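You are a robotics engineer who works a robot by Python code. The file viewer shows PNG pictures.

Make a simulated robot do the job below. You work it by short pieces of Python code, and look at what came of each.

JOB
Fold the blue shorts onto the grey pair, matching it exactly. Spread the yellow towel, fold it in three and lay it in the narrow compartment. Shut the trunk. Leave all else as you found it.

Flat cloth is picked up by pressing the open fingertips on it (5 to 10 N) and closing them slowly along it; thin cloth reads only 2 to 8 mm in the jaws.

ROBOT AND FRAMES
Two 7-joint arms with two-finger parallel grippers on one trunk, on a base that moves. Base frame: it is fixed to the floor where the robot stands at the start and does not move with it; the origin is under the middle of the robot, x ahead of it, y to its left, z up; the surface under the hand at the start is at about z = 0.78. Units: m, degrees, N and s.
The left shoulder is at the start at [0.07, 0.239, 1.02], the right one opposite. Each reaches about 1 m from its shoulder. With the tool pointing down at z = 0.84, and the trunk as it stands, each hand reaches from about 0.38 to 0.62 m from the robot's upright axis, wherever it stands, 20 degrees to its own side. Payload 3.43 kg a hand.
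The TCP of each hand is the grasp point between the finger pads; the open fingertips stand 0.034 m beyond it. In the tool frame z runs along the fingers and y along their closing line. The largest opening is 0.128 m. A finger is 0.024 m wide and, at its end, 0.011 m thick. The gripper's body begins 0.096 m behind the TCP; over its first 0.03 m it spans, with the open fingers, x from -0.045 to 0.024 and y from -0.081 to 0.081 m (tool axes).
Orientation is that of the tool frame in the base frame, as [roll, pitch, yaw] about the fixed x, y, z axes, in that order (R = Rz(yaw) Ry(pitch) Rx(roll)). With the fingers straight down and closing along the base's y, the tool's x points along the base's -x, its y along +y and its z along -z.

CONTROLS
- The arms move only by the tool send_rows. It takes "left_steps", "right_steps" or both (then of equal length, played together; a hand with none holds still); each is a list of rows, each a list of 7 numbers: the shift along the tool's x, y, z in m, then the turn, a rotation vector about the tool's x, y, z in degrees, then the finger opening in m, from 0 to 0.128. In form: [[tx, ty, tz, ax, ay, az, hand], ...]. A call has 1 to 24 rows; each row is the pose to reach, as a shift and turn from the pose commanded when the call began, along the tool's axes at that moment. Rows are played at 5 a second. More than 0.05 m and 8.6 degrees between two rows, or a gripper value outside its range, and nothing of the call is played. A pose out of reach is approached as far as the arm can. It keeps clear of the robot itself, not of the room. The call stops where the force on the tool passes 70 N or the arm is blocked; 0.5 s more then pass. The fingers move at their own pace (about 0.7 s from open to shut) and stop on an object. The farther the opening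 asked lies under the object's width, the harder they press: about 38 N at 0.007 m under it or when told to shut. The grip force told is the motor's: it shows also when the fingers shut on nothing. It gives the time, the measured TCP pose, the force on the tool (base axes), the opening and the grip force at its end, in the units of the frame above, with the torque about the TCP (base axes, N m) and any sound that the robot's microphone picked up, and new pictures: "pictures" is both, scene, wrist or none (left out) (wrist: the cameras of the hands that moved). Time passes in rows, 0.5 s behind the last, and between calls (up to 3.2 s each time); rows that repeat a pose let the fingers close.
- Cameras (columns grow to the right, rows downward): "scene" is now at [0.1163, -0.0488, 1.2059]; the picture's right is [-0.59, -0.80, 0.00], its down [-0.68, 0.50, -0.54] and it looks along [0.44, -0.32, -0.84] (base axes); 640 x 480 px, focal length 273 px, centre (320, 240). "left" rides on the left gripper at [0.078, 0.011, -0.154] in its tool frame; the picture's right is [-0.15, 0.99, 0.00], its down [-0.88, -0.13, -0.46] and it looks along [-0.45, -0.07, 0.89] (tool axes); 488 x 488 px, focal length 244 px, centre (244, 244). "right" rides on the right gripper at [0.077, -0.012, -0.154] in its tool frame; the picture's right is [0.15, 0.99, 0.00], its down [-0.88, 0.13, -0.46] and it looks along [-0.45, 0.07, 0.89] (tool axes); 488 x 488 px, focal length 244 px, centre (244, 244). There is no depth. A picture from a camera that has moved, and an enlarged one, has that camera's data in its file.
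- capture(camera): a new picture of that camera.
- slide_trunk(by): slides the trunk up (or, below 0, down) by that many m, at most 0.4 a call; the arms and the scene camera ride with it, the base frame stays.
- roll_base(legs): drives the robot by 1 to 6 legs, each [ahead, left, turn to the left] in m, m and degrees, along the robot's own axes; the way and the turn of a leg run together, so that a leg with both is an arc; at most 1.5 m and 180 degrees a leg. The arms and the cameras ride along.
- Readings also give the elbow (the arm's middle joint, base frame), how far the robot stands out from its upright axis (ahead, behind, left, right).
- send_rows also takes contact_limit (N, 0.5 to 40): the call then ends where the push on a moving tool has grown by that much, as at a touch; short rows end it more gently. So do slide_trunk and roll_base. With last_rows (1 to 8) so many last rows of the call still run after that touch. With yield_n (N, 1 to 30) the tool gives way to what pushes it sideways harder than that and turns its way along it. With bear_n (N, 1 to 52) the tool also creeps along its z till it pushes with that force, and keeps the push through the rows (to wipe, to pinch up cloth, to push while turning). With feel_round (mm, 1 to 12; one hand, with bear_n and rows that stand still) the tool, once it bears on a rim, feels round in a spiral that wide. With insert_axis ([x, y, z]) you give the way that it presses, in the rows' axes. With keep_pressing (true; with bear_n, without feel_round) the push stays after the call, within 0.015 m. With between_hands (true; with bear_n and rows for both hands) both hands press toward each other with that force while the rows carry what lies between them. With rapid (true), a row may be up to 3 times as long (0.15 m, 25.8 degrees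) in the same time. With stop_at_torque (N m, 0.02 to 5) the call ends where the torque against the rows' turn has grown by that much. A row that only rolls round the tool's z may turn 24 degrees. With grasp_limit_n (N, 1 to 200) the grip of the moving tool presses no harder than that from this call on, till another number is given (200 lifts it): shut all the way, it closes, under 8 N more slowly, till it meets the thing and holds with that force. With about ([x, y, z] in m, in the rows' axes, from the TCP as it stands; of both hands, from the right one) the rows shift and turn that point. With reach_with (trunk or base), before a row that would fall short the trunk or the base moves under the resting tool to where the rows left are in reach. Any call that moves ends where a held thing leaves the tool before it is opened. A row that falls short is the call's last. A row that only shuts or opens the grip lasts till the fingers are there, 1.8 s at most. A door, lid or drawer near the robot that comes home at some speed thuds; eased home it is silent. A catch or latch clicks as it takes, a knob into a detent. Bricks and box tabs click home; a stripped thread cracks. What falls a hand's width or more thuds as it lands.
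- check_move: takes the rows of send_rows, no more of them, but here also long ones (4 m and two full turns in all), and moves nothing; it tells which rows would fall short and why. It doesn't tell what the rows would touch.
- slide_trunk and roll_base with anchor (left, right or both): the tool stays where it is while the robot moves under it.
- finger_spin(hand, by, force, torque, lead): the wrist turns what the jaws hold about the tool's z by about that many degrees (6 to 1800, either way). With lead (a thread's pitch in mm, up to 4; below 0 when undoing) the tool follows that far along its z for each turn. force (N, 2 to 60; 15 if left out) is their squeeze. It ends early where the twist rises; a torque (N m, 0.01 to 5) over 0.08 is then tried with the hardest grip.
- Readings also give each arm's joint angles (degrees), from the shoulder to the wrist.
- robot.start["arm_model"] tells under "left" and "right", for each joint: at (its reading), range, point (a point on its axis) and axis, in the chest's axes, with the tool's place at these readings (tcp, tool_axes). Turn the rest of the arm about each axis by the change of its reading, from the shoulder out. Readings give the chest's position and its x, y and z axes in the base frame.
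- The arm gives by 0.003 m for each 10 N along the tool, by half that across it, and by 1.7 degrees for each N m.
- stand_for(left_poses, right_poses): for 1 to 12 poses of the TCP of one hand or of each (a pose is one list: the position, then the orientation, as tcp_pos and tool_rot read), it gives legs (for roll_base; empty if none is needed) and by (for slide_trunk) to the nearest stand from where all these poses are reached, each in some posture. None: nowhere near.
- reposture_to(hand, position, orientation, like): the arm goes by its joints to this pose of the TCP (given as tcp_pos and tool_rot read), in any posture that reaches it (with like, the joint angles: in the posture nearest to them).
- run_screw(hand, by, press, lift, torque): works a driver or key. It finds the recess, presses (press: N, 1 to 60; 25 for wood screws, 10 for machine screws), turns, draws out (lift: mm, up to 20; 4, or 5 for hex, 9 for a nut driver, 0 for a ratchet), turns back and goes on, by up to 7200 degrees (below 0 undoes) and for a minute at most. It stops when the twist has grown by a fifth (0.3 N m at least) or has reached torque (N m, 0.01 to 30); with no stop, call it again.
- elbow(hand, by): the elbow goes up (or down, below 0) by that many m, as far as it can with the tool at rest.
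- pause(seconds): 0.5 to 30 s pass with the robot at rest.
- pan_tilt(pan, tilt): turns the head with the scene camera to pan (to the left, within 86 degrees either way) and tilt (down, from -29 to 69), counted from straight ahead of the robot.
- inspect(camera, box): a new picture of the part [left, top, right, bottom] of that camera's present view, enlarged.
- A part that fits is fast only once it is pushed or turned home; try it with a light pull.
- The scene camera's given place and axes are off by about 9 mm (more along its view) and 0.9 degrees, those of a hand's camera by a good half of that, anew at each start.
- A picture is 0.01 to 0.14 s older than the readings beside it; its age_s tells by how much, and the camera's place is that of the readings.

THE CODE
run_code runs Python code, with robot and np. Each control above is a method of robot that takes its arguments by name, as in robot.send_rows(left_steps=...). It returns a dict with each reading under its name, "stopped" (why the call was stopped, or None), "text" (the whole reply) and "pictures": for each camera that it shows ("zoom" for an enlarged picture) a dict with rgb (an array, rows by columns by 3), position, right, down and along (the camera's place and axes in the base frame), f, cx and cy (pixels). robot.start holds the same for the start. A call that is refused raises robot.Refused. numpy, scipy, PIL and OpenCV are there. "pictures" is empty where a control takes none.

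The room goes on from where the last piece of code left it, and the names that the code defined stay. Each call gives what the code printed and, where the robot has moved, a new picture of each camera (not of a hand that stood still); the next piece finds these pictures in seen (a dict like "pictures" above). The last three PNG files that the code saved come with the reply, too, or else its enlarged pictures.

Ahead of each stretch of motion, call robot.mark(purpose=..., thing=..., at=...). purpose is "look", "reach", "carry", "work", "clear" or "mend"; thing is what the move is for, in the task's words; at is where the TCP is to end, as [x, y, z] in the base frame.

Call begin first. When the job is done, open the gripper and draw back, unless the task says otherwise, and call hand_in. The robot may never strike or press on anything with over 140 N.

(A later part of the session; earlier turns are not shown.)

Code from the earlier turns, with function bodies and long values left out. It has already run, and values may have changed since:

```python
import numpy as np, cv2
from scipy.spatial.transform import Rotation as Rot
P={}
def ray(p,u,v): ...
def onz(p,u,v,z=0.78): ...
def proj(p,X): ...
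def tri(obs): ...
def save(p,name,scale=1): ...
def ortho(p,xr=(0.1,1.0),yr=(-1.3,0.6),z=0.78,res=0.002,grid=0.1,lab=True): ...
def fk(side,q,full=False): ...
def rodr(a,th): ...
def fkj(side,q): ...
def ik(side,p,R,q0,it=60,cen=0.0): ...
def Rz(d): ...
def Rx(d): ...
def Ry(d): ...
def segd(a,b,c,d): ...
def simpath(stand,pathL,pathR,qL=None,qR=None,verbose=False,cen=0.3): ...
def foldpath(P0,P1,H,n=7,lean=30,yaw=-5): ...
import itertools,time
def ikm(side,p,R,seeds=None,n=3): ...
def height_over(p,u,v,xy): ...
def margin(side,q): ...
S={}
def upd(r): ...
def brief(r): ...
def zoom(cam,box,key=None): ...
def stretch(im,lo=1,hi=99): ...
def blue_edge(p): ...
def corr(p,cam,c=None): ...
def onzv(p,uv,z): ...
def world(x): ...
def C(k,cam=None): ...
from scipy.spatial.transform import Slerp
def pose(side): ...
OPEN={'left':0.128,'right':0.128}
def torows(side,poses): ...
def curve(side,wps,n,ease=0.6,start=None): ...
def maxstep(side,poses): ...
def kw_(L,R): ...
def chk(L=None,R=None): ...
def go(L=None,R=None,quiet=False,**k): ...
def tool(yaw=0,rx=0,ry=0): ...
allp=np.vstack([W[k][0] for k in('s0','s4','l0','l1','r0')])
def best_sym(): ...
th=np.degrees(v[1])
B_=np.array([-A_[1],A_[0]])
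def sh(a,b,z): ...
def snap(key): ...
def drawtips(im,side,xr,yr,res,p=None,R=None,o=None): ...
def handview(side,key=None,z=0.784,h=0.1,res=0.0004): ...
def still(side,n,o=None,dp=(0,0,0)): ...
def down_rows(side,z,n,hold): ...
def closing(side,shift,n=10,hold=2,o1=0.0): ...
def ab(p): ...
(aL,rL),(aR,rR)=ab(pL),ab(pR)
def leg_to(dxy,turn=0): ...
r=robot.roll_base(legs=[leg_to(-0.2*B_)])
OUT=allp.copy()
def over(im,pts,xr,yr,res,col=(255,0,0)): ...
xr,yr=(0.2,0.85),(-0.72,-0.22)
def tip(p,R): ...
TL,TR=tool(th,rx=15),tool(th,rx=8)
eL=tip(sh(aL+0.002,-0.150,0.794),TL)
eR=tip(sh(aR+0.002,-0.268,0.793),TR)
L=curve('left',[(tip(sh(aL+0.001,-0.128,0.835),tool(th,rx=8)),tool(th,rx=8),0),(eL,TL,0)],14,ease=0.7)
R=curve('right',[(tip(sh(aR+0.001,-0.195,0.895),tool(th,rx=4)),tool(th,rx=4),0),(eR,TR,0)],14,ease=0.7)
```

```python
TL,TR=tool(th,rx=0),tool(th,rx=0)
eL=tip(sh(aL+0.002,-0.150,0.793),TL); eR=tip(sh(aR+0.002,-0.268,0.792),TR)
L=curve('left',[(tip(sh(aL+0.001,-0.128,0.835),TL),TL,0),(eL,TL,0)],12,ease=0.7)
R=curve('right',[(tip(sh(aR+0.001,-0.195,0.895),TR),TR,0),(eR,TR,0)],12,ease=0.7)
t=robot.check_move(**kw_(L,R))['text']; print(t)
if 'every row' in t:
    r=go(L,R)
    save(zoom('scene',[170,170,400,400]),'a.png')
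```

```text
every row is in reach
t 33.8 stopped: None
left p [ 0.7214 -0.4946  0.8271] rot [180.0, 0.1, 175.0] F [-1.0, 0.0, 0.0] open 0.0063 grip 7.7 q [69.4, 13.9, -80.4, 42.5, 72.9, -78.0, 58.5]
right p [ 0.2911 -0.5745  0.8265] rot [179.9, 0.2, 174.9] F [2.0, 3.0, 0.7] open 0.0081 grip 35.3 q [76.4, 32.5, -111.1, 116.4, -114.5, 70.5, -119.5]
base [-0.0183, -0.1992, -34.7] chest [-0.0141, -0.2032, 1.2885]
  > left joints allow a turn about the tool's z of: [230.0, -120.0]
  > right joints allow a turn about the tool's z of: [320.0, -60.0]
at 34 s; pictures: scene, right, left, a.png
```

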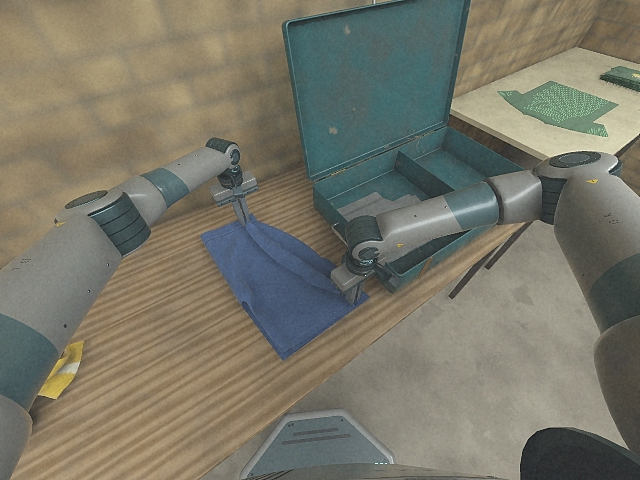

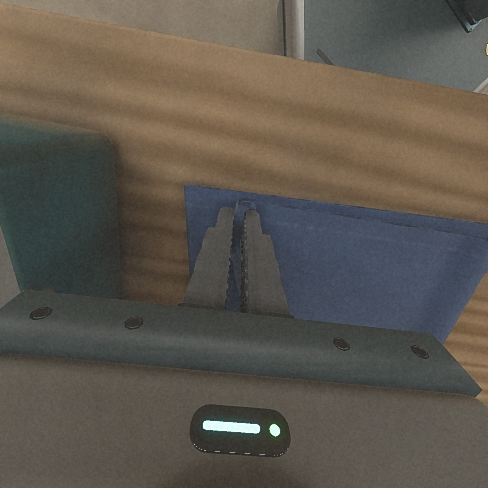

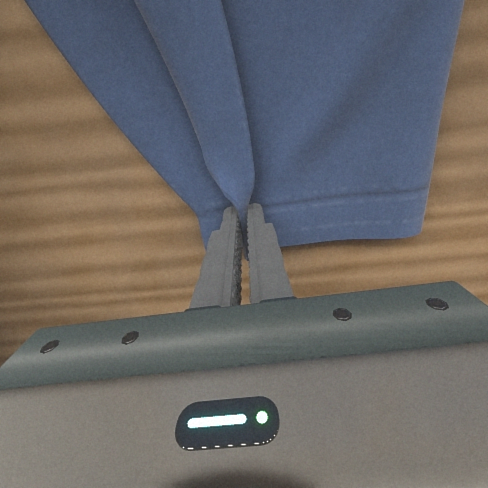

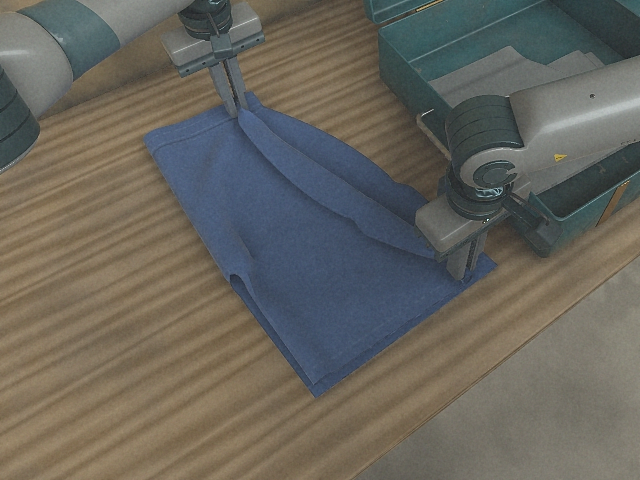

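```python
snap('7')
save(np.hstack([over(ortho(C(k),xr,yr,z=0.788,res=0.001,grid=0.05),OUT[::3],xr,yr,0.001) for k in('s7','l7','r7')]),'a.png')
zl=zoom('left',[130,60,350,280]); zr=zoom('right',[160,150,340,330]); save(stretch(np.hstack([zl['rgb'],zr['rgb']])),'b.png',1.4)
```

```text
at 34 s; pictures: a.png, b.png
```

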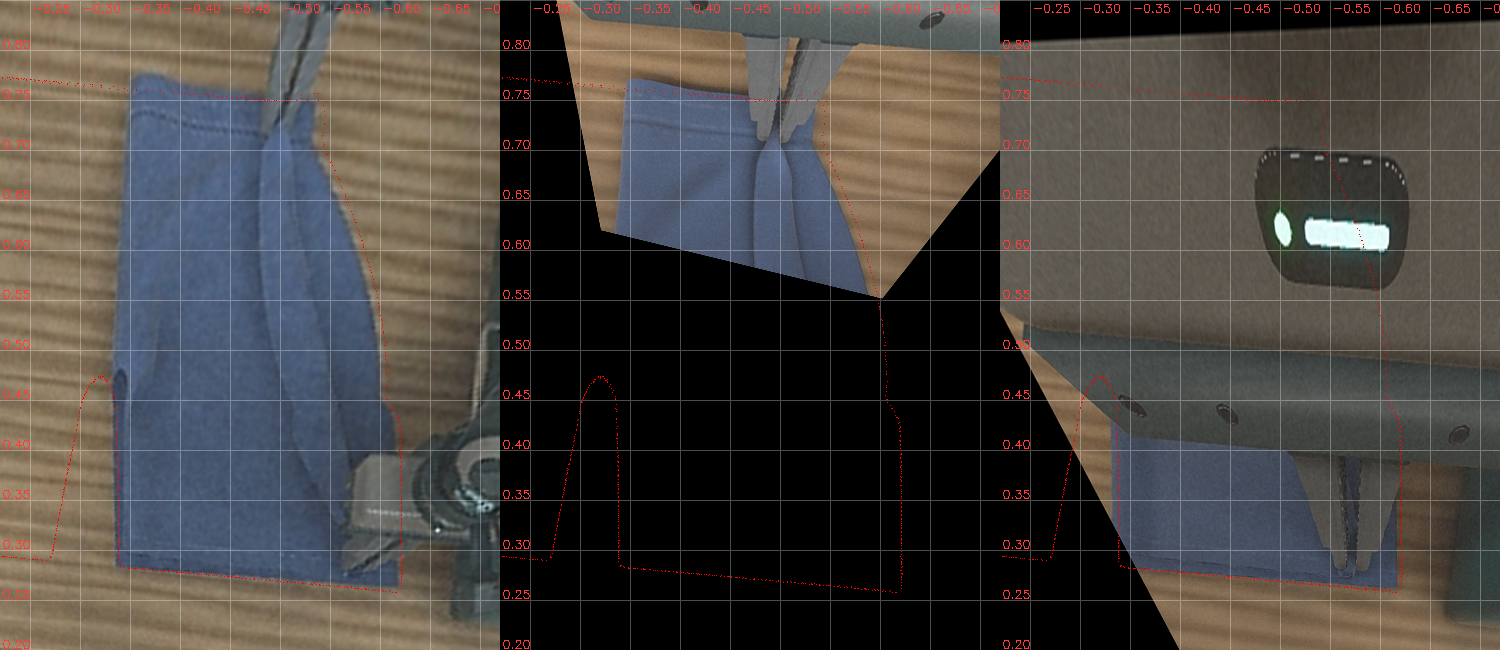

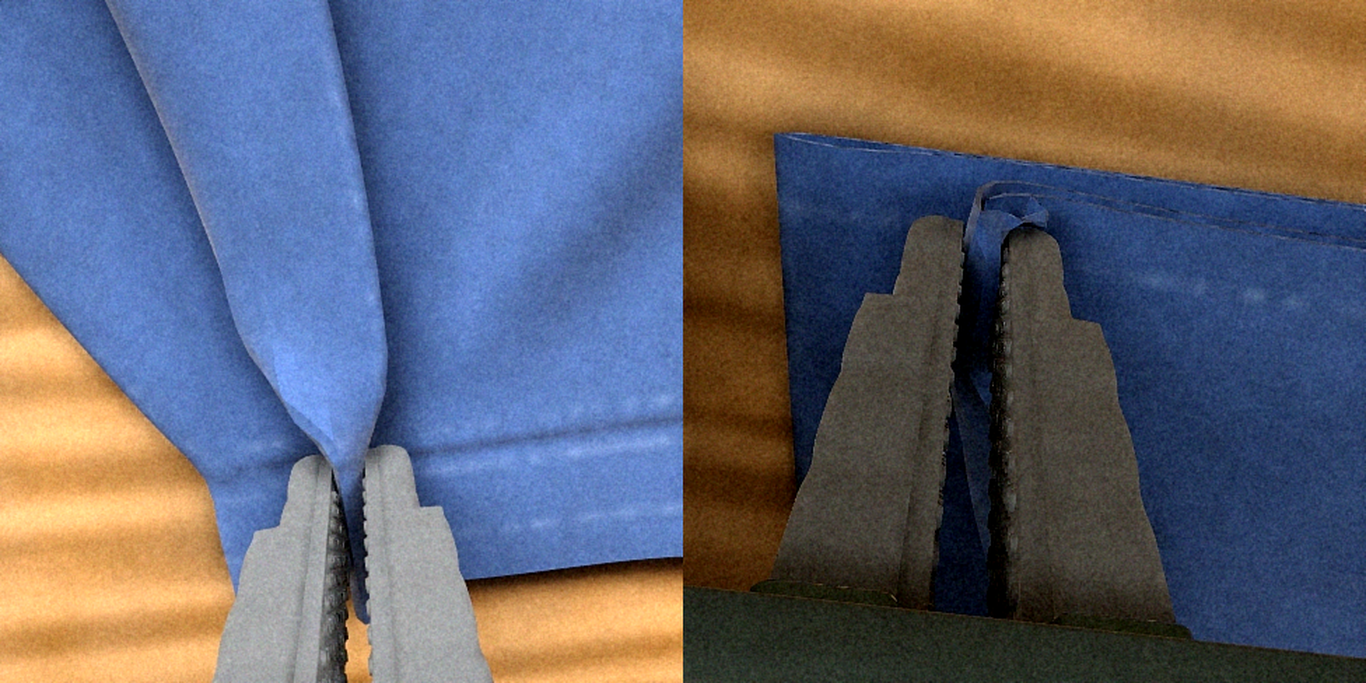

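```python
def seq(side,keys):
    """keys: (n_rows,p,R,open) linear pieces"""
    p0,R0=pose(side); o0=OPEN[side]; out=[]
    for n,p,R,o in keys:
        sl=Slerp([0,1],Rot.from_matrix([R0,R]))
        for i in range(1,n+1):
            f=i/n; out.append((p0+(np.array(p)-p0)*f,sl(f).as_matrix(),o0+(o-o0)*f))
        p0,R0,o0=np.array(p),R,o
    return out
T0=tool(th); T1=tool(th,rx=-10)
robot.mark(purpose='clear',thing='blue shorts',at=list(sh(aR,-0.31,0.87)))
L=seq('left',[(2,tip(sh(aL+0.001,-0.157,0.792),T0),T0,0),(4,tip(sh(aL,-0.170,0.792),T0),T0,0.04),(5,tip(sh(aL,-0.212,0.798),T1),T1,0.04),(4,tip(sh(aL,-0.222,0.84),T1),T1,0.04)])
R=seq('right',[(2,tip(sh(aR-0.005,-0.268,0.792),T0),T0,0),(4,tip(sh(aR-0.005,-0.279,0.792),T0),T0,0.036),(5,tip(sh(aR-0.005,-0.316,0.798),T1),T1,0.036),(4,tip(sh(aR-0.005,-0.318,0.84),T1),T1,0.036)])
print(R[-1][0], sh(aR,-0.318-0.018-0.011,0))
t=robot.check_move(**kw_(L,R))['text']; print(t)
if 'every row' in t:
    r=go(L,R)
    save(zoom('scene',[170,170,400,400]),'a.png')
```

```text
[ 0.2803 -0.6178  0.8735] [ 0.2821 -0.653   0.    ]
every row is in reach
t 37.4 stopped: None
left p [ 0.7132 -0.5603  0.8732] rot [-170.2, 0.1, 174.8] F [0.5, 0.3, -1.3] open 0.0396 grip 0.0 q [71.7, 11.6, -77.0, 42.1, 76.1, -74.1, 58.2]
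right p [ 0.2805 -0.6174  0.873 ] rot [-169.9, -0.1, 174.9] F [1.4, 2.7, -0.7] open 0.0359 grip 0.0 q [82.3, 33.5, -112.3, 120.8, -115.0, 80.2, -116.6]
base [-0.0183, -0.1992, -34.7] chest [-0.014, -0.2036, 1.2894]
  > left joints allow a turn about the tool's z of: [230.0, -120.0]
  > right joints allow a turn about the tool's z of: [310.0, -70.0]
at 37 s; pictures: scene, right, left, a.png
```

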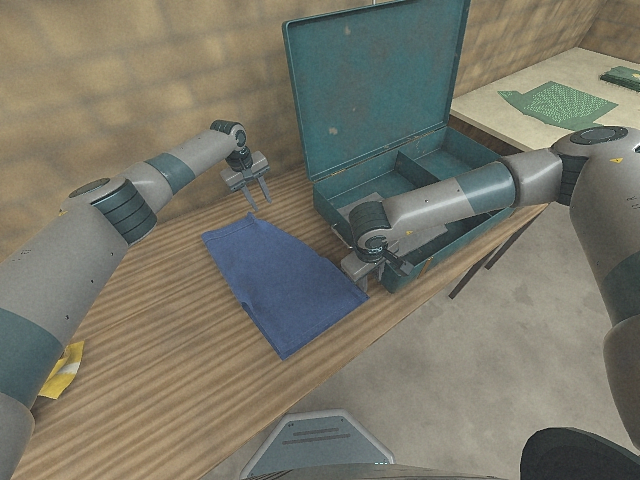

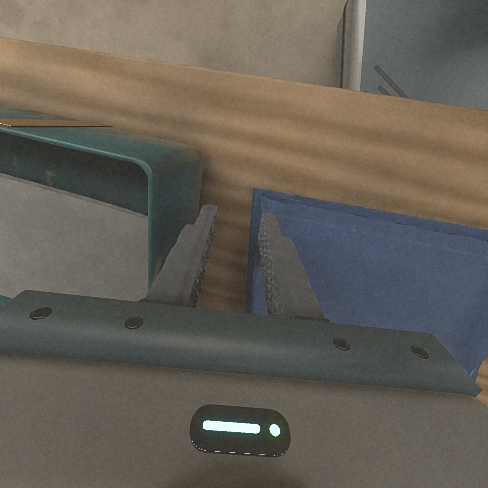

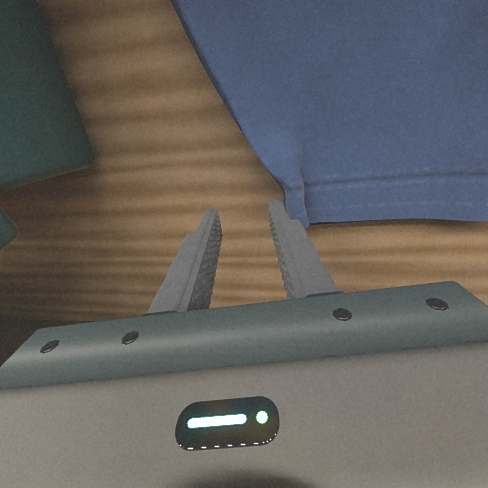

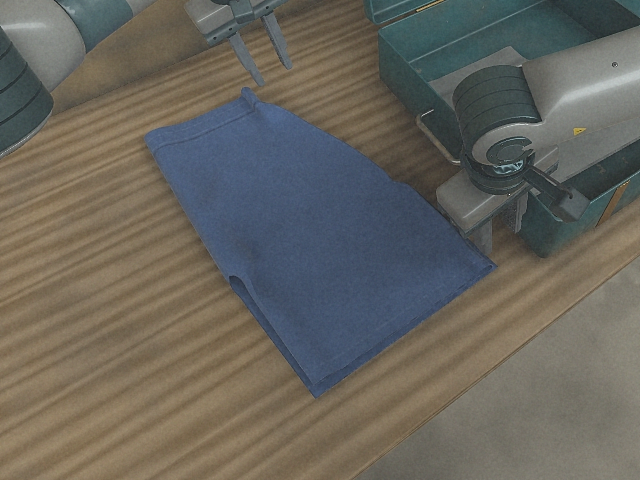

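```python
snap('8')
save(np.hstack([over(ortho(C(k),xr,yr,z=0.788,res=0.001,grid=0.05),OUT[::3],xr,yr,0.001) for k in('s8','l8','r8')]),'a.png')
zl=zoom('left',[250,130,360,240],'lz8'); zs=zoom('scene',[225,195,285,240],'sz8'); save(stretch(np.hstack([zl['rgb'][:480],zs['rgb']])),'b.png',1.3)
```

```text
at 37 s; pictures: a.png, b.png
```

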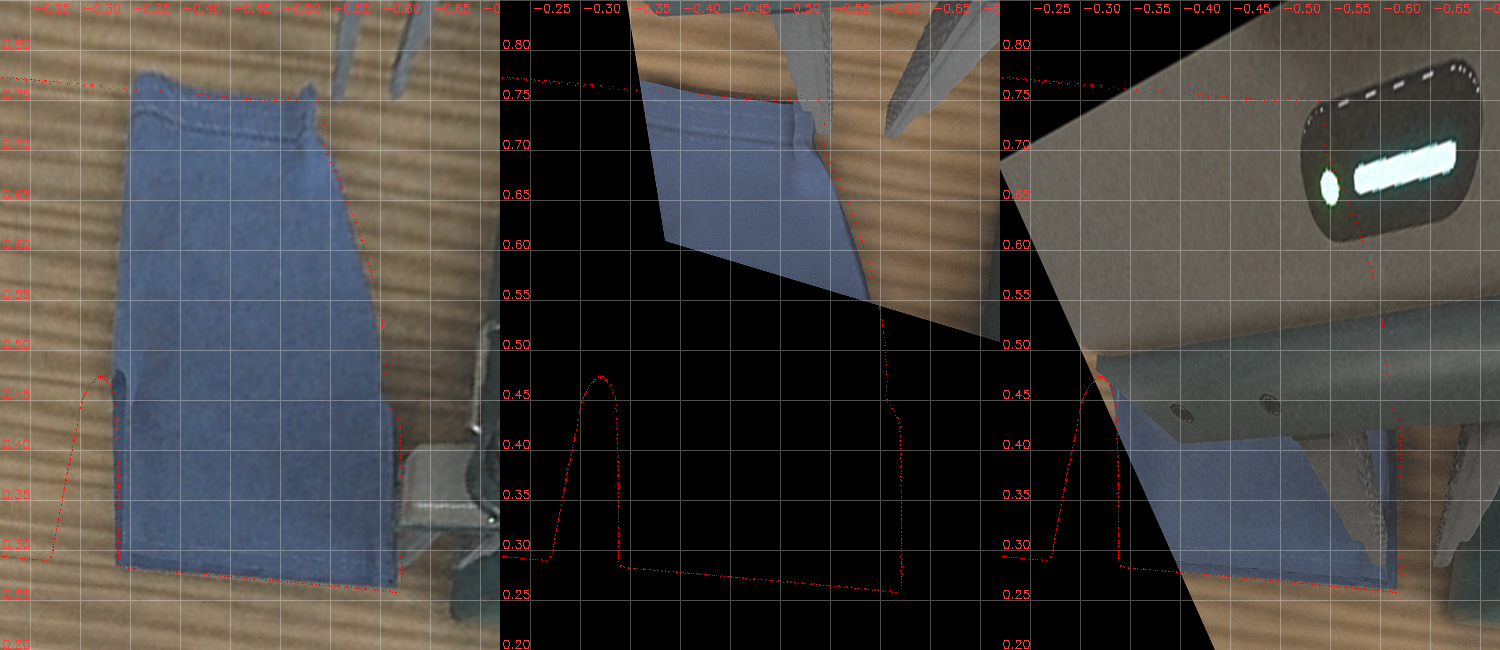

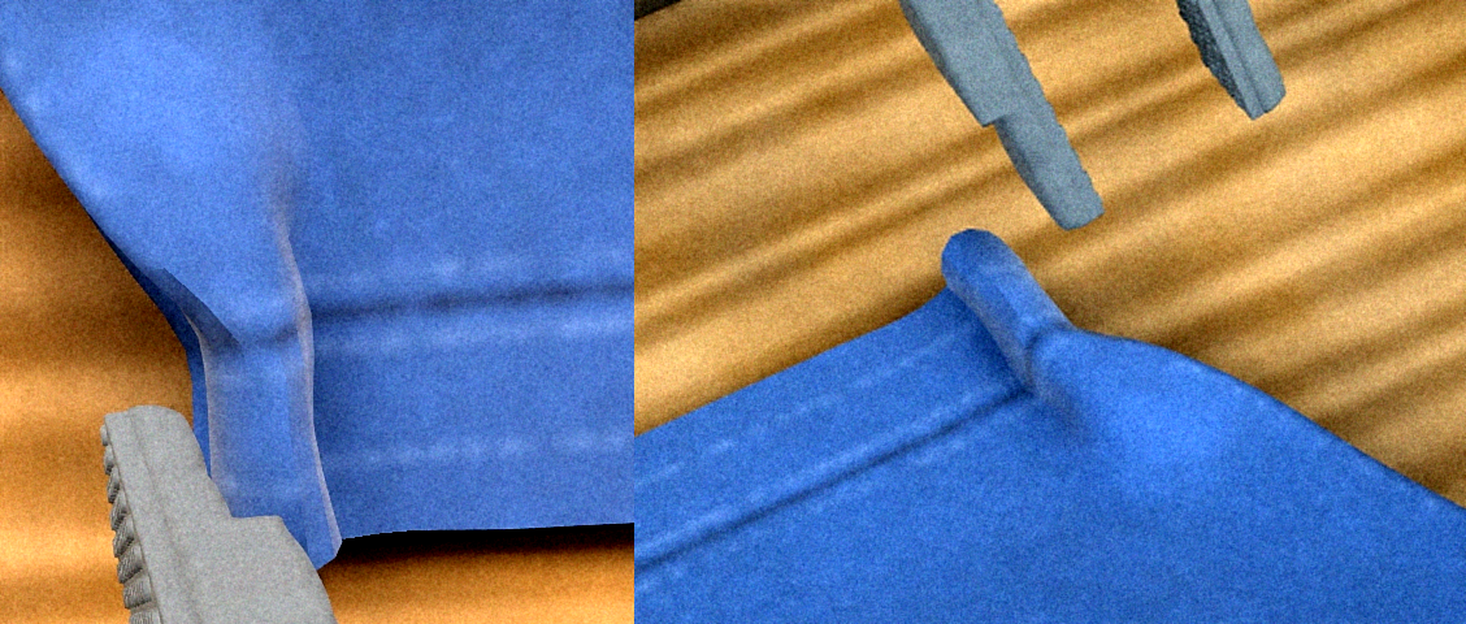

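```python
s5,s7,s3c,s1c=C('s5'),C('s7'),C('s3'),C('s1'); g1=C('gz1','scene')
zl=zoom('scene',[270,0,550,290],'sz8b'); save(zl,'a.png',1.6); print(zl['rgb'].shape)
save(P['s5']['rgb'][0:290,330:610],'b.png',3)
GO=np.array([0.304,-0.716]); gth=-7.8; U_=np.array([np.cos(np.radians(gth)),np.sin(np.radians(gth))]); V_=np.array([U_[1],-U_[0]])
def gp(u,v,z): return np.r_[GO+u*U_+v*V_,z]
def pathfor(b,v,yawoff):
    out=[(sh(0.016,b,0.82),tool(th+yawoff)),(sh(0.016,b,1.0),tool(th+yawoff)),(sh(0.03,b,1.2),tool(th+yawoff))]
    out+=[((sh(0.03,b,1.2)+gp(0.25,v,1.2))/2,tool(th+yawoff)),(gp(0.25,v,1.2),tool(gth+yawoff)),(gp(0.3,v,1.10),tool(gth+yawoff)),(gp(0.15,v,0.95),tool(gth+yawoff)),(gp(0.015,v,0.845),Rz(gth)@Ry(-12)@tool(yawoff))]
    return out
PL,PR=pathfor(-0.055,0.055,-90),pathfor(-0.225,0.225,90)
res=[]
for bx,by,hd,h in itertools.product([-0.02,-0.08,-0.14],[-0.55,-0.6,-0.65,-0.7],[-5,-15],[1.29]):
    w,d,_=simpath((bx,by,hd,h),PL,PR,S['left_joint angles'],S['right_joint angles']); res.append((round(w,3),round(d,3),bx,by,hd,h))
for x_ in sorted(res,key=lambda x:(x[0],-x[1]))[:10]: print(x_)
b=sorted(res,key=lambda x:(x[0],-x[1]))[0]
simpath(b[2:],PL,PR,S['left_joint angles'],S['right_joint angles'],verbose=True);
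```

```text
(480, 640, 3)
(np.float64(0.121), np.float64(0.145), -0.02, -0.7, -5, 1.29)
(np.float64(0.133), np.float64(0.148), -0.02, -0.7, -15, 1.29)
(np.float64(0.135), np.float64(0.137), -0.02, -0.65, -5, 1.29)
(np.float64(0.143), np.float64(0.149), -0.08, -0.7, -5, 1.29)
(np.float64(0.154), np.float64(0.141), -0.02, -0.65, -15, 1.29)
(np.float64(0.159), np.float64(0.129), -0.02, -0.6, -5, 1.29)
(np.float64(0.164), np.float64(0.142), -0.08, -0.65, -5, 1.29)
(np.float64(0.168), np.float64(0.162), -0.08, -0.7, -15, 1.29)
(np.float64(0.177), np.float64(0.133), -0.02, -0.6, -15, 1.29)
(np.float64(0.186), np.float64(0.119), -0.02, -0.55, -5, 1.29)
0 left [ 58.  62. -88. 112.  66. -73. -36.] 0.0 elbow [ 0.3  -0.12  1.17]
0 right [  80.  -11. -116.   80.  -99.   65. -170.] 0.0413 elbow [ 0.44 -0.87  1.21]
1 left [ 79.  67. -86. 123.  83. -87. -34.] 0.0 elbow [ 0.29 -0.1   1.26]
1 right [  97.   -9. -107.   90.  -83.   73. -170.] 0.0236 elbow [ 0.45 -0.88  1.33]
2 left [ 113.   64.  -95.  117.  106. -100.  -36.] 0.0001 elbow [ 0.3  -0.11  1.37]
2 right [  89.   -9.  -66.   84.  -92.  113. -170.] 0.0414 elbow [ 0.45 -0.88  1.3 ]
3 left [113.  36. -97. 111. 109. -90. -17.] 0.0 elbow [ 0.42 -0.27  1.43]
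3 right [  89.   15.  -66.  109.  -84.  113. -170.] 0.0399 elbow [ 0.44 -1.06  1.3 ]
4 left [109.   8. -95.  87. 109. -89. -15.] 0.0 elbow [ 0.47 -0.47  1.43]
4 right [  90.   38.  -66.  120.  -82.  113. -170.] 0.1105 elbow [ 0.36 -1.21  1.31]
5 left [ 99.   6. -96.  80.  99. -86. -20.] 0.0 elbow [ 0.49 -0.49  1.35]
5 right [ 129.   26. -145.  122.  -96.   45. -170.] 0.1209 elbow [ 0.33 -1.14  1.52]
6 left [  85.   10. -102.  108.   82.  -80.    6.] 0.0 elbow [ 0.49 -0.46  1.25]
6 right [ 114.   31. -145.  130. -105.   46. -170.] 0.0232 elbow [ 0.36 -1.18  1.42]
7 left [  70.    4. -113.  125.   50.  -90.   35.] 0.0001 elbow [ 0.47 -0.5   1.13]
7 right [  74.   44. -125.  142. -145.   78. -156.] 0.0172 elbow [ 0.31 -1.25  1.18]
at 37 s; pictures: a.png, b.png
```

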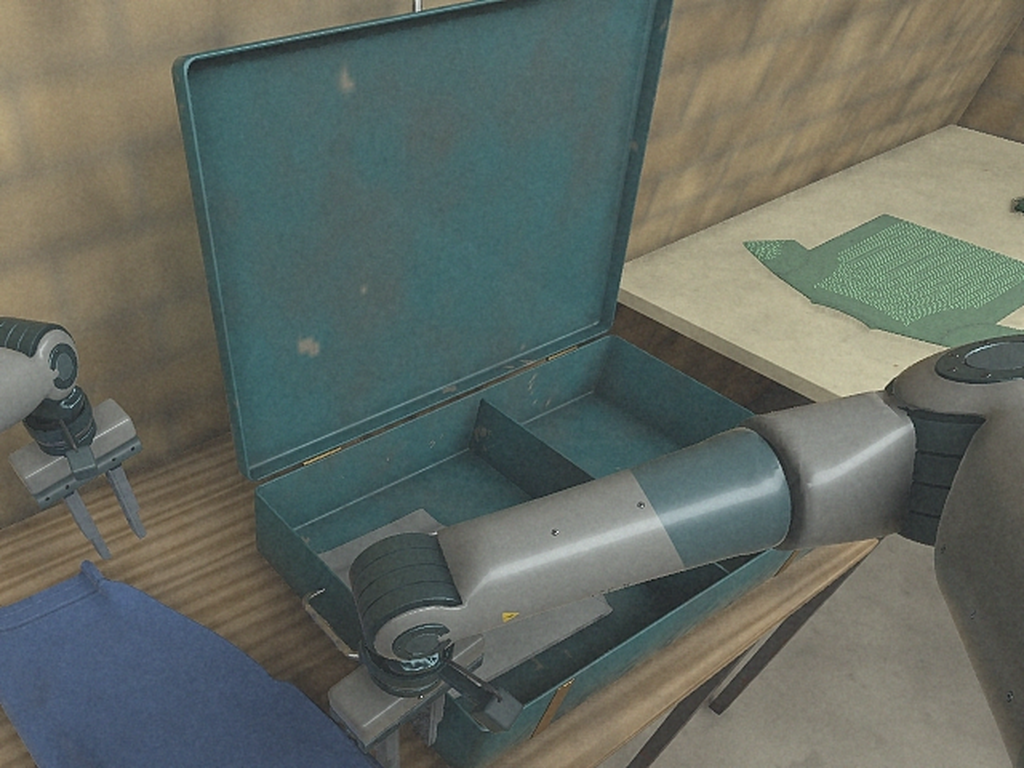

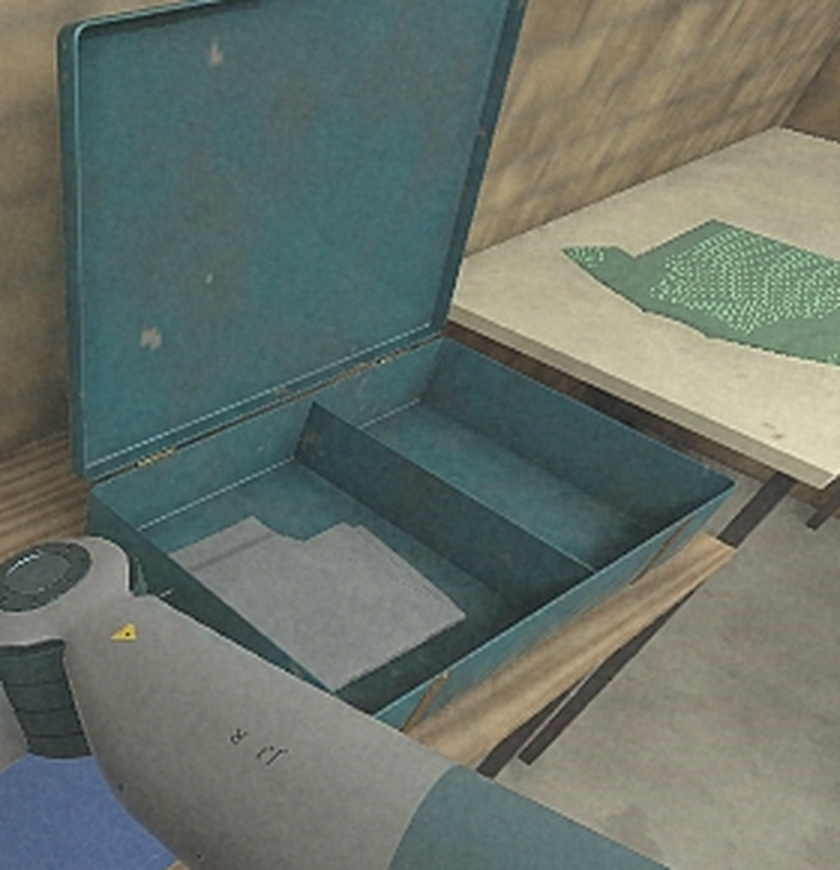

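```python
zb=C('sz8b','scene')
def b5(u,v): return (s5,330+u/3,v/3)
def zz(u,v): return (zb,u/1.6,v/1.6)
for nm,obs in dict(backleft=[zz(256,488),b5(90,488),(g1,168,322)],backright=[zz(614,335),b5(445,336)],divback=[zz(483,399),b5(315,401),(g1,283,271)],
    lidTL=[zz(186,58),b5(76,26),(g1,70,38)],lidBL=[zz(248,478),b5(82,480)],divfloor=[zz(470,448),b5(295,458)],rightfloor=[zz(596,390),b5(422,400)]).items():
    X,e=tri(obs); print(nm,X,'uv',((X[:2]-GO)@U_).round(3),((X[:2]-GO)@V_).round(3),e)
for nm,(u,v) in dict(frontright=(735,484),divfront=(594,571),backright=(445,336),divback=(315,401),backleft=(90,488)).items():
    X=onz(*b5(u,v),0.887); print(nm,X,'uv',((X[:2]-GO)@U_).round(3),((X[:2]-GO)@V_).round(3))
PL,PR=pathfor(-0.048,0.05,-90),pathfor(-0.238,0.24,-90)
res=[]
for bx,by,hd,h in itertools.product([-0.02,-0.08,-0.14],[-0.55,-0.6,-0.65,-0.7],[-5,-15],[1.29]):
    w,d,_=simpath((bx,by,hd,h),PL,PR,S['left_joint angles'],S['right_joint angles']); res.append((round(w,3),round(d,3),bx,by,hd,h))
for x_ in sorted(res,key=lambda x:(x[0],-x[1]))[:10]: print(x_)
b=sorted(res,key=lambda x:(x[0],-x[1]))[0]
simpath(b[2:],PL,PR,S['left_joint angles'],S['right_joint angles'],verbose=True);
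```

```text
backleft [ 0.6426 -0.7264  0.8843] uv 0.337 -0.036 [array([-0.1, -0. ]), array([0.5, 0. ]), array([-0.9,  0.2])]
backright [ 0.5671 -1.3878  0.8759] uv 0.352 0.63 [array([-0.3, -0.6]), array([0.1, 0.4])]
divback [ 0.5946 -1.1105  0.8678] uv 0.341 0.351 [array([ 0.2, -0.3]), array([-0.1,  0.3]), array([-0.3, -0.2])]
lidTL [ 0.7378 -0.7395  1.2955] uv 0.433 -0.036 [array([0.4, 0.6]), array([ 0.7, -0.2]), array([-1.7, -0.1])]
lidBL [ 0.6639 -0.7313  0.8827] uv 0.359 -0.034 [array([0.2, 0.5]), array([-0.1, -0.3])]
divfloor [ 0.5921 -1.1054  0.7839] uv 0.338 0.347 [array([0.1, 0.2]), array([-0.1, -0.1])]
rightfloor [ 0.5575 -1.3826  0.7826] uv 0.342 0.626 [array([0.1, 0.2]), array([-0.1, -0.1])]
frontright [ 0.153  -1.3096  0.887 ] uv -0.069 0.609
divfront [ 0.1904 -1.0311  0.887 ] uv -0.07 0.328
backright [ 0.5609 -1.3667  0.887 ] uv 0.343 0.61
divback [ 0.5808 -1.0809  0.887 ] uv 0.324 0.324
backleft [ 0.6415 -0.7222  0.887 ] uv 0.335 -0.04
(np.float64(0.0), np.float64(0.19), -0.02, -0.55, -5, 1.29)
(np.float64(0.0), np.float64(0.19), -0.02, -0.55, -15, 1.29)
(np.float64(0.0), np.float64(0.19), -0.02, -0.6, -15, 1.29)
(np.float64(0.0), np.float64(0.19), -0.02, -0.65, -15, 1.29)
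(np.float64(0.0), np.float64(0.19), -0.02, -0.7, -15, 1.29)
(np.float64(0.0), np.float64(0.19), -0.08, -0.55, -15, 1.29)
(np.float64(0.0), np.float64(0.19), -0.08, -0.6, -5, 1.29)
(np.float64(0.0), np.float64(0.19), -0.08, -0.6, -15, 1.29)
(np.float64(0.0), np.float64(0.19), -0.08, -0.65, -5, 1.29)
(np.float64(0.0), np.float64(0.19), -0.08, -0.65, -15, 1.29)
0 left [ 63.  45. -93. 113.  63. -78. -19.] 0.0 elbow [ 0.38 -0.06  1.14]
0 right [  69.   12. -100.   99. -113.   79.    1.] 0.0 elbow [ 0.41 -0.89  1.13]
1 left [ 86.  48. -94. 124.  84. -85. -14.] 0.0 elbow [ 0.4  -0.04  1.27]
1 right [  91.   13. -101.  109.  -92.   80.    7.] 0.0 elbow [ 0.44 -0.89  1.3 ]
2 left [113.  46. -96. 118. 109. -92. -19.] 0.0 elbow [ 0.39 -0.05  1.41]
2 right [114.  13. -97. 103. -67.  83.  -2.] 0.0 elbow [ 0.41 -0.89  1.46]
3 left [111.  17. -96.  99. 110. -88.  -9.] 0.0 elbow [ 0.47 -0.25  1.44]
3 right [ 115.   39. -101.  110.  -70.   88.  -21.] 0.0 elbow [ 0.33 -1.06  1.44]
4 left [107. -13. -92.  60. 107. -93. -19.] 0.0001 elbow [ 0.45 -0.48  1.41]
4 right [ 115.   58. -103.   99.  -76.   96.  -47.] 0.0 elbow [ 0.23 -1.16  1.39]
5 left [ 95. -16. -92.  50.  96. -91. -27.] 0.0001 elbow [ 0.45 -0.5   1.33]
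5 right [ 101.   55. -100.   92.  -83.   89.  -50.] 0.0 elbow [ 0.27 -1.14  1.34]
6 left [ 83.  -9. -98.  84.  84. -83.   2.] 0.0001 elbow [ 0.47 -0.45  1.23]
6 right [  79.   69.  -94.  120. -101.   79.  -35.] 0.0 elbow [ 0.17 -1.19  1.25]
7 left [  67.  -12. -107.  103.   55.  -90.   28.] 0.0001 elbow [ 0.43 -0.47  1.12]
7 right [  43.   79.  -86.  139. -142.   67.  -16.] 0.0002 elbow [ 0.07 -1.21  1.21]
at 37 s; pictures: none, as the robot has not moved
```

```python
w,d,q=simpath((-0.018,-0.199,-34.7,1.29),PL[:3],PR[:3],S['left_joint angles'],S['right_joint angles'],verbose=True); print(w,d)
for st in [(-0.04,-0.5,-34.7,1.29),(-0.04,-0.56,-34.7,1.29)]:
    w,d,_=simpath(st,PL[4:],PR[4:],q['left'],q['right'],verbose=True); print(st,w,d)
AF=0.016; bL,bR=-0.048,-0.238
TP=tool(th-90)
L=curve('left',[(np.array([0.60,-0.44,0.92]),tool(-50),0.06),(sh(AF,bL,0.855),TP,0.075)],16,ease=0.5)
R=curve('right',[(np.array([0.37,-0.575,0.92]),tool(-50),0.06),(sh(AF,bR,0.855),TP,0.075)],16,ease=0.5)
chk(L,R)
```

```text
0 left [ 65.  34. -94. 107.  65. -79.  16.] 0.0 elbow [ 0.57 -0.05  1.13]
0 right [  72.   14.  -99.   81. -106.   75.  -49.] 0.0 elbow [ 0.19 -0.72  1.15]
1 left [ 88.  37. -96. 118.  85. -84.  21.] 0.0 elbow [ 0.6  -0.06  1.27]
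1 right [ 90.  17. -99.  92. -90.  81. -45.] 0.0 elbow [ 0.19 -0.75  1.29]
2 left [112.  36. -96. 112. 109. -90.  14.] 0.0 elbow [ 0.58 -0.04  1.43]
2 right [ 111.   15. -100.   85.  -69.   87.  -52.] 0.0 elbow [ 0.18 -0.72  1.44]
3.455827780169007e-05 0.18994725197944984
0 left [108.  21. -97.  82. 107. -92.  -3.] 0.0 elbow [ 0.54 -0.46  1.42]
0 right [ 107.   12. -102.   57.  -71.   92.  -73.] 0.0001 elbow [ 0.18 -1.01  1.41]
1 left [ 98.  21. -97.  76.  98. -88.  -9.] 0.0 elbow [ 0.56 -0.47  1.34]
1 right [ 96.   4. -99.  42. -79.  89. -80.] 0.0001 elbow [ 0.23 -0.98  1.34]
2 left [ 84.  21. -99. 100.  83. -80.  18.] 0.0 elbow [ 0.56 -0.47  1.25]
2 right [  86.   27. -101.   87.  -93.   78.  -56.] 0.0 elbow [ 0.11 -1.09  1.26]
3 left [  73.    9. -108.  112.   58.  -87.   47.] 0.0 elbow [ 0.51 -0.54  1.16]
3 right [  67.   45.  -96.  115. -124.   69.  -40.] 0.0001 elbow [-0.03 -1.13  1.16]
(-0.04, -0.5, -34.7, 1.29) 7.146218318140764e-05 0.18996762845880716
0 left [110.  29. -98.  93. 107. -91.  -0.] 0.0 elbow [ 0.56 -0.46  1.42]
0 right [ 109.   10. -102.   64.  -70.   90.  -65.] 0.0 elbow [ 0.19 -1.06  1.42]
1 left [ 99.  29. -98.  87.  98. -87.  -6.] 0.0 elbow [ 0.57 -0.47  1.35]
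1 right [  98.    4. -100.   51.  -78.   87.  -70.] 0.0001 elbow [ 0.23 -1.03  1.34]
2 left [  84.   28. -100.  110.   81.  -80.   20.] 0.0 elbow [ 0.57 -0.48  1.25]
2 right [  87.   23. -102.   93.  -93.   77.  -47.] 0.0 elbow [ 0.13 -1.14  1.26]
3 left [  73.   15. -110.  122.   55.  -88.   51.] 0.0001 elbow [ 0.53 -0.56  1.15]
3 right [  68.   40.  -99.  120. -127.   73.  -30.] 0.0001 elbow [ 0.   -1.18  1.15]
(-0.04, -0.56, -34.7, 1.29) 6.908154198537905e-05 0.1899456841632641
left max step [0.024 7.277]
right max step [0.017 7.291]
every row is in reach
at 37 s; pictures: scene
```

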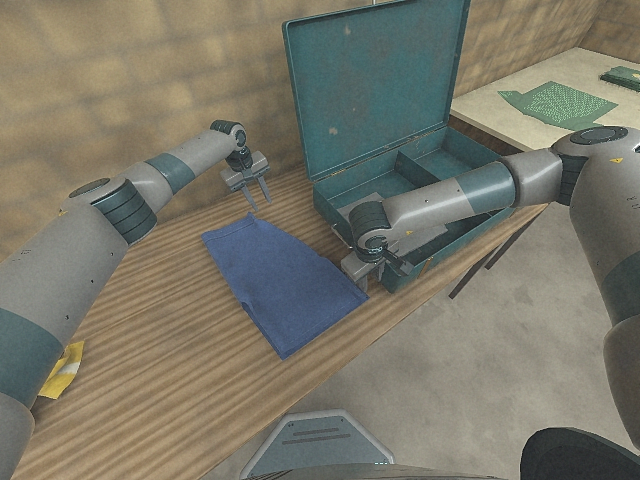

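```python
robot.mark(purpose='reach',thing='blue shorts',at=list(sh(AF,bL,0.82)))
r=go(L,R); snap('9')
save(np.hstack([handview('left',z=0.788,h=0.14,res=0.0005),handview('right',z=0.788,h=0.14,res=0.0005)]),'a.png')
```

```text
t 42.2 stopped: None
left p [ 0.4853 -0.3693  0.8554] rot [-179.7, 0.0, 84.9] F [-0.5, 0.8, 0.8] open 0.0747 grip 0.0 q [67.8, 36.4, -92.4, 112.3, 67.4, -82.5, 17.5]
right p [ 0.468  -0.5598  0.8548] rot [-179.6, 0.0, 85.0] F [-2.7, -5.4, -1.5] open 0.0751 grip 0.1 q [74.5, 15.3, -97.1, 85.8, -104.4, 78.2, -46.9]
base [-0.0183, -0.1992, -34.7] chest [-0.0136, -0.2022, 1.2881]
  > left joints allow a turn about the tool's z of: [200.0, -170.0]
  > right joints allow a turn about the tool's z of: [240.0, -120.0]
Traceback (most recent call last):
  File "code30", line 4, in <module>
    save(np.hstack([handview('left',z=0.788,h=0.14,res=0.0005),handview('right',z=0.788,h=0.14,res=0.0005)]),'a.png')
         ~~~~~~~~~^^^^^^^^^^^^^^^^^^^^^^^^^^^^^^^^^^^^^^^^^^^^^^^^^^^^^^^^^^^^^^^^^^^^^^^^^^^^^^^^^^^^^^^^^^
ValueError: all the input array dimensions except for the concatenation axis must match exactly, but along dimension 0, the array at index 0 has size 560 and the array at index 1 has size 561
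at 42 s; pictures: scene, right, left
```

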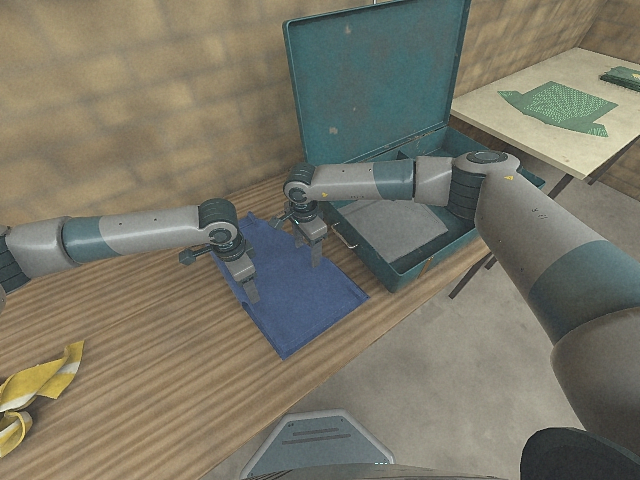

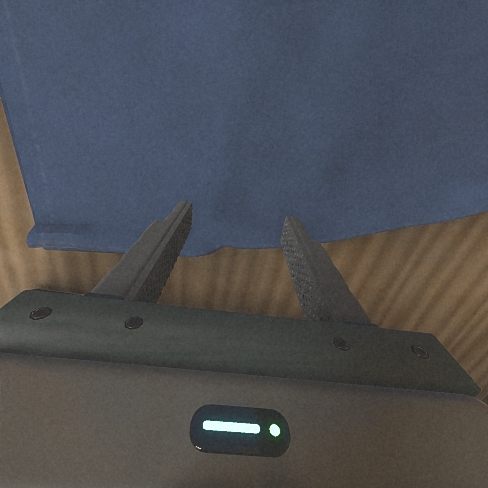

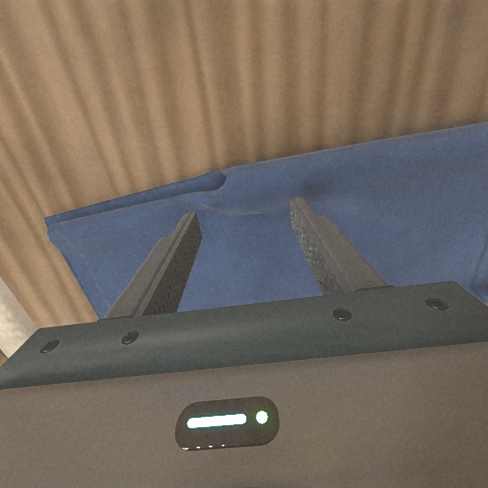

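```python
def hs(ims):
    h=min(i.shape[0] for i in ims); return np.hstack([i[:h] for i in ims])
save(hs([handview('left',z=0.788,h=0.24,res=0.0007),handview('right',z=0.788,h=0.24,res=0.0007)]),'a.png')
zl=zoom('left',[20,150,260,330]); zr=zoom('right',[10,180,130,300]); save(stretch(hs([zl['rgb'],zr['rgb']])),'b.png',1.3)
```

```text
at 42 s; pictures: a.png, b.png
```

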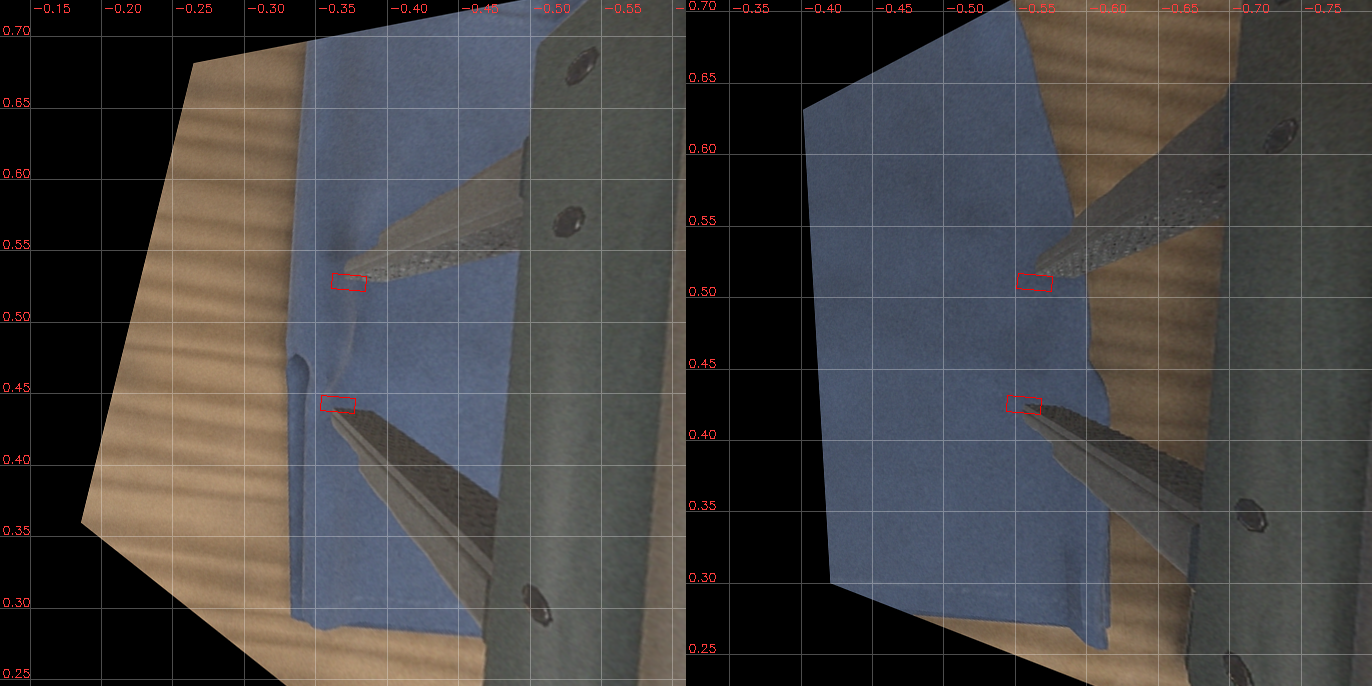

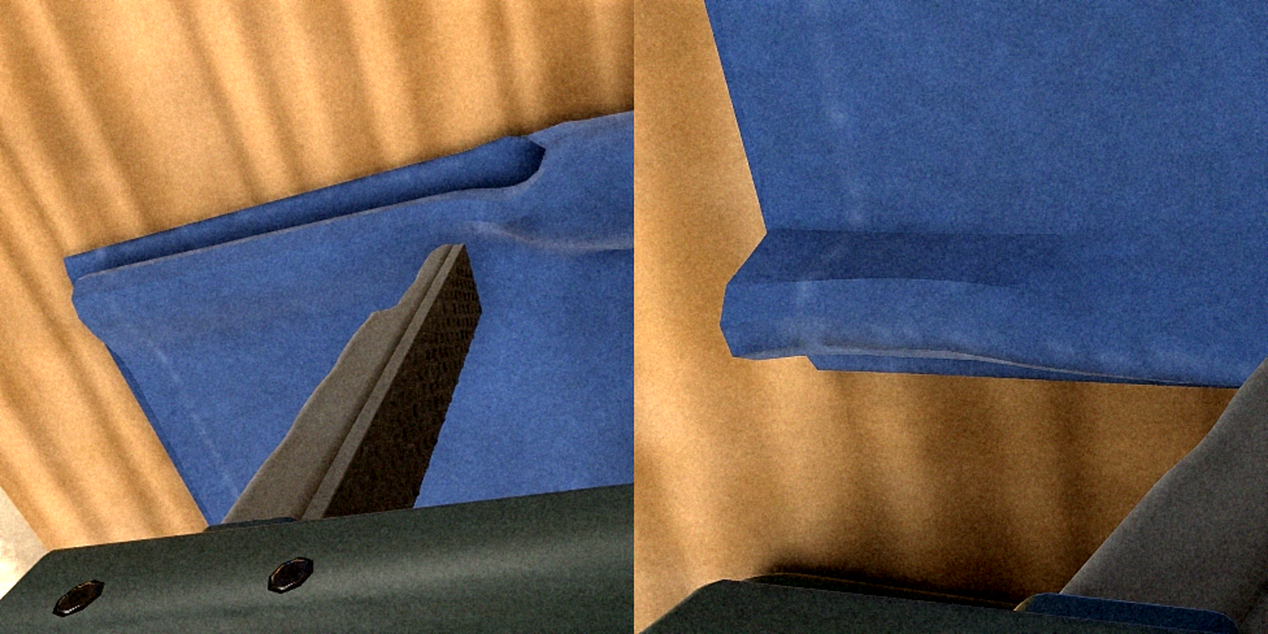

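```python
r=go(down_rows('left',0.829,4,4),down_rows('right',0.829,4,4),bear_n=9)
r=go(closing('left',(0,0,0),n=12,hold=3),closing('right',(0,0,0),n=12,hold=3),bear_n=8)
zl=zoom('left',[150,100,330,280]); zr=zoom('right',[150,130,330,310]); save(stretch(hs([zl['rgb'],zr['rgb']])),'b.png',1.3)
save(zoom('scene',[170,170,400,400]),'a.png')
```

```text
t 44.1 stopped: None
left p [ 0.4842 -0.3698  0.8184] rot [-179.7, 0.0, 84.9] F [-1.2, 1.4, 6.1] open 0.0747 grip 0.1 q [64.6, 35.4, -93.5, 108.8, 64.3, -79.8, 16.1]
right p [ 0.468  -0.5609  0.8179] rot [-179.8, 0.2, 85.0] F [-5.4, -6.0, 9.1] open 0.0747 grip 0.0 q [71.6, 14.2, -98.4, 82.0, -106.5, 75.4, -48.5]
base [-0.0183, -0.1992, -34.7] chest [-0.0158, -0.2015, 1.2881]
  > left joints allow a turn about the tool's z of: [200.0, -180.0]
  > right joints allow a turn about the tool's z of: [250.0, -120.0]
t 49.7 stopped: None
left p [ 0.4841 -0.3702  0.8183] rot [-179.6, 0.1, 84.6] F [-1.8, -0.1, 8.0] open 0.0096 grip 34.9 q [64.6, 35.3, -93.4, 108.7, 64.3, -79.9, 15.8]
right p [ 0.4691 -0.5598  0.8182] rot [179.8, -0.1, 85.0] F [-0.3, -5.1, 7.5] open 0.0092 grip 38.4 q [71.6, 14.3, -98.3, 82.3, -106.7, 75.1, -48.3]
base [-0.0183, -0.1992, -34.7] chest [-0.0152, -0.2013, 1.2882]
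  > left joints allow a turn about the tool's z of: [200.0, -180.0]
  > right joints allow a turn about the tool's z of: [250.0, -120.0]
at 50 s; pictures: scene, right, left, b.png, a.png
```

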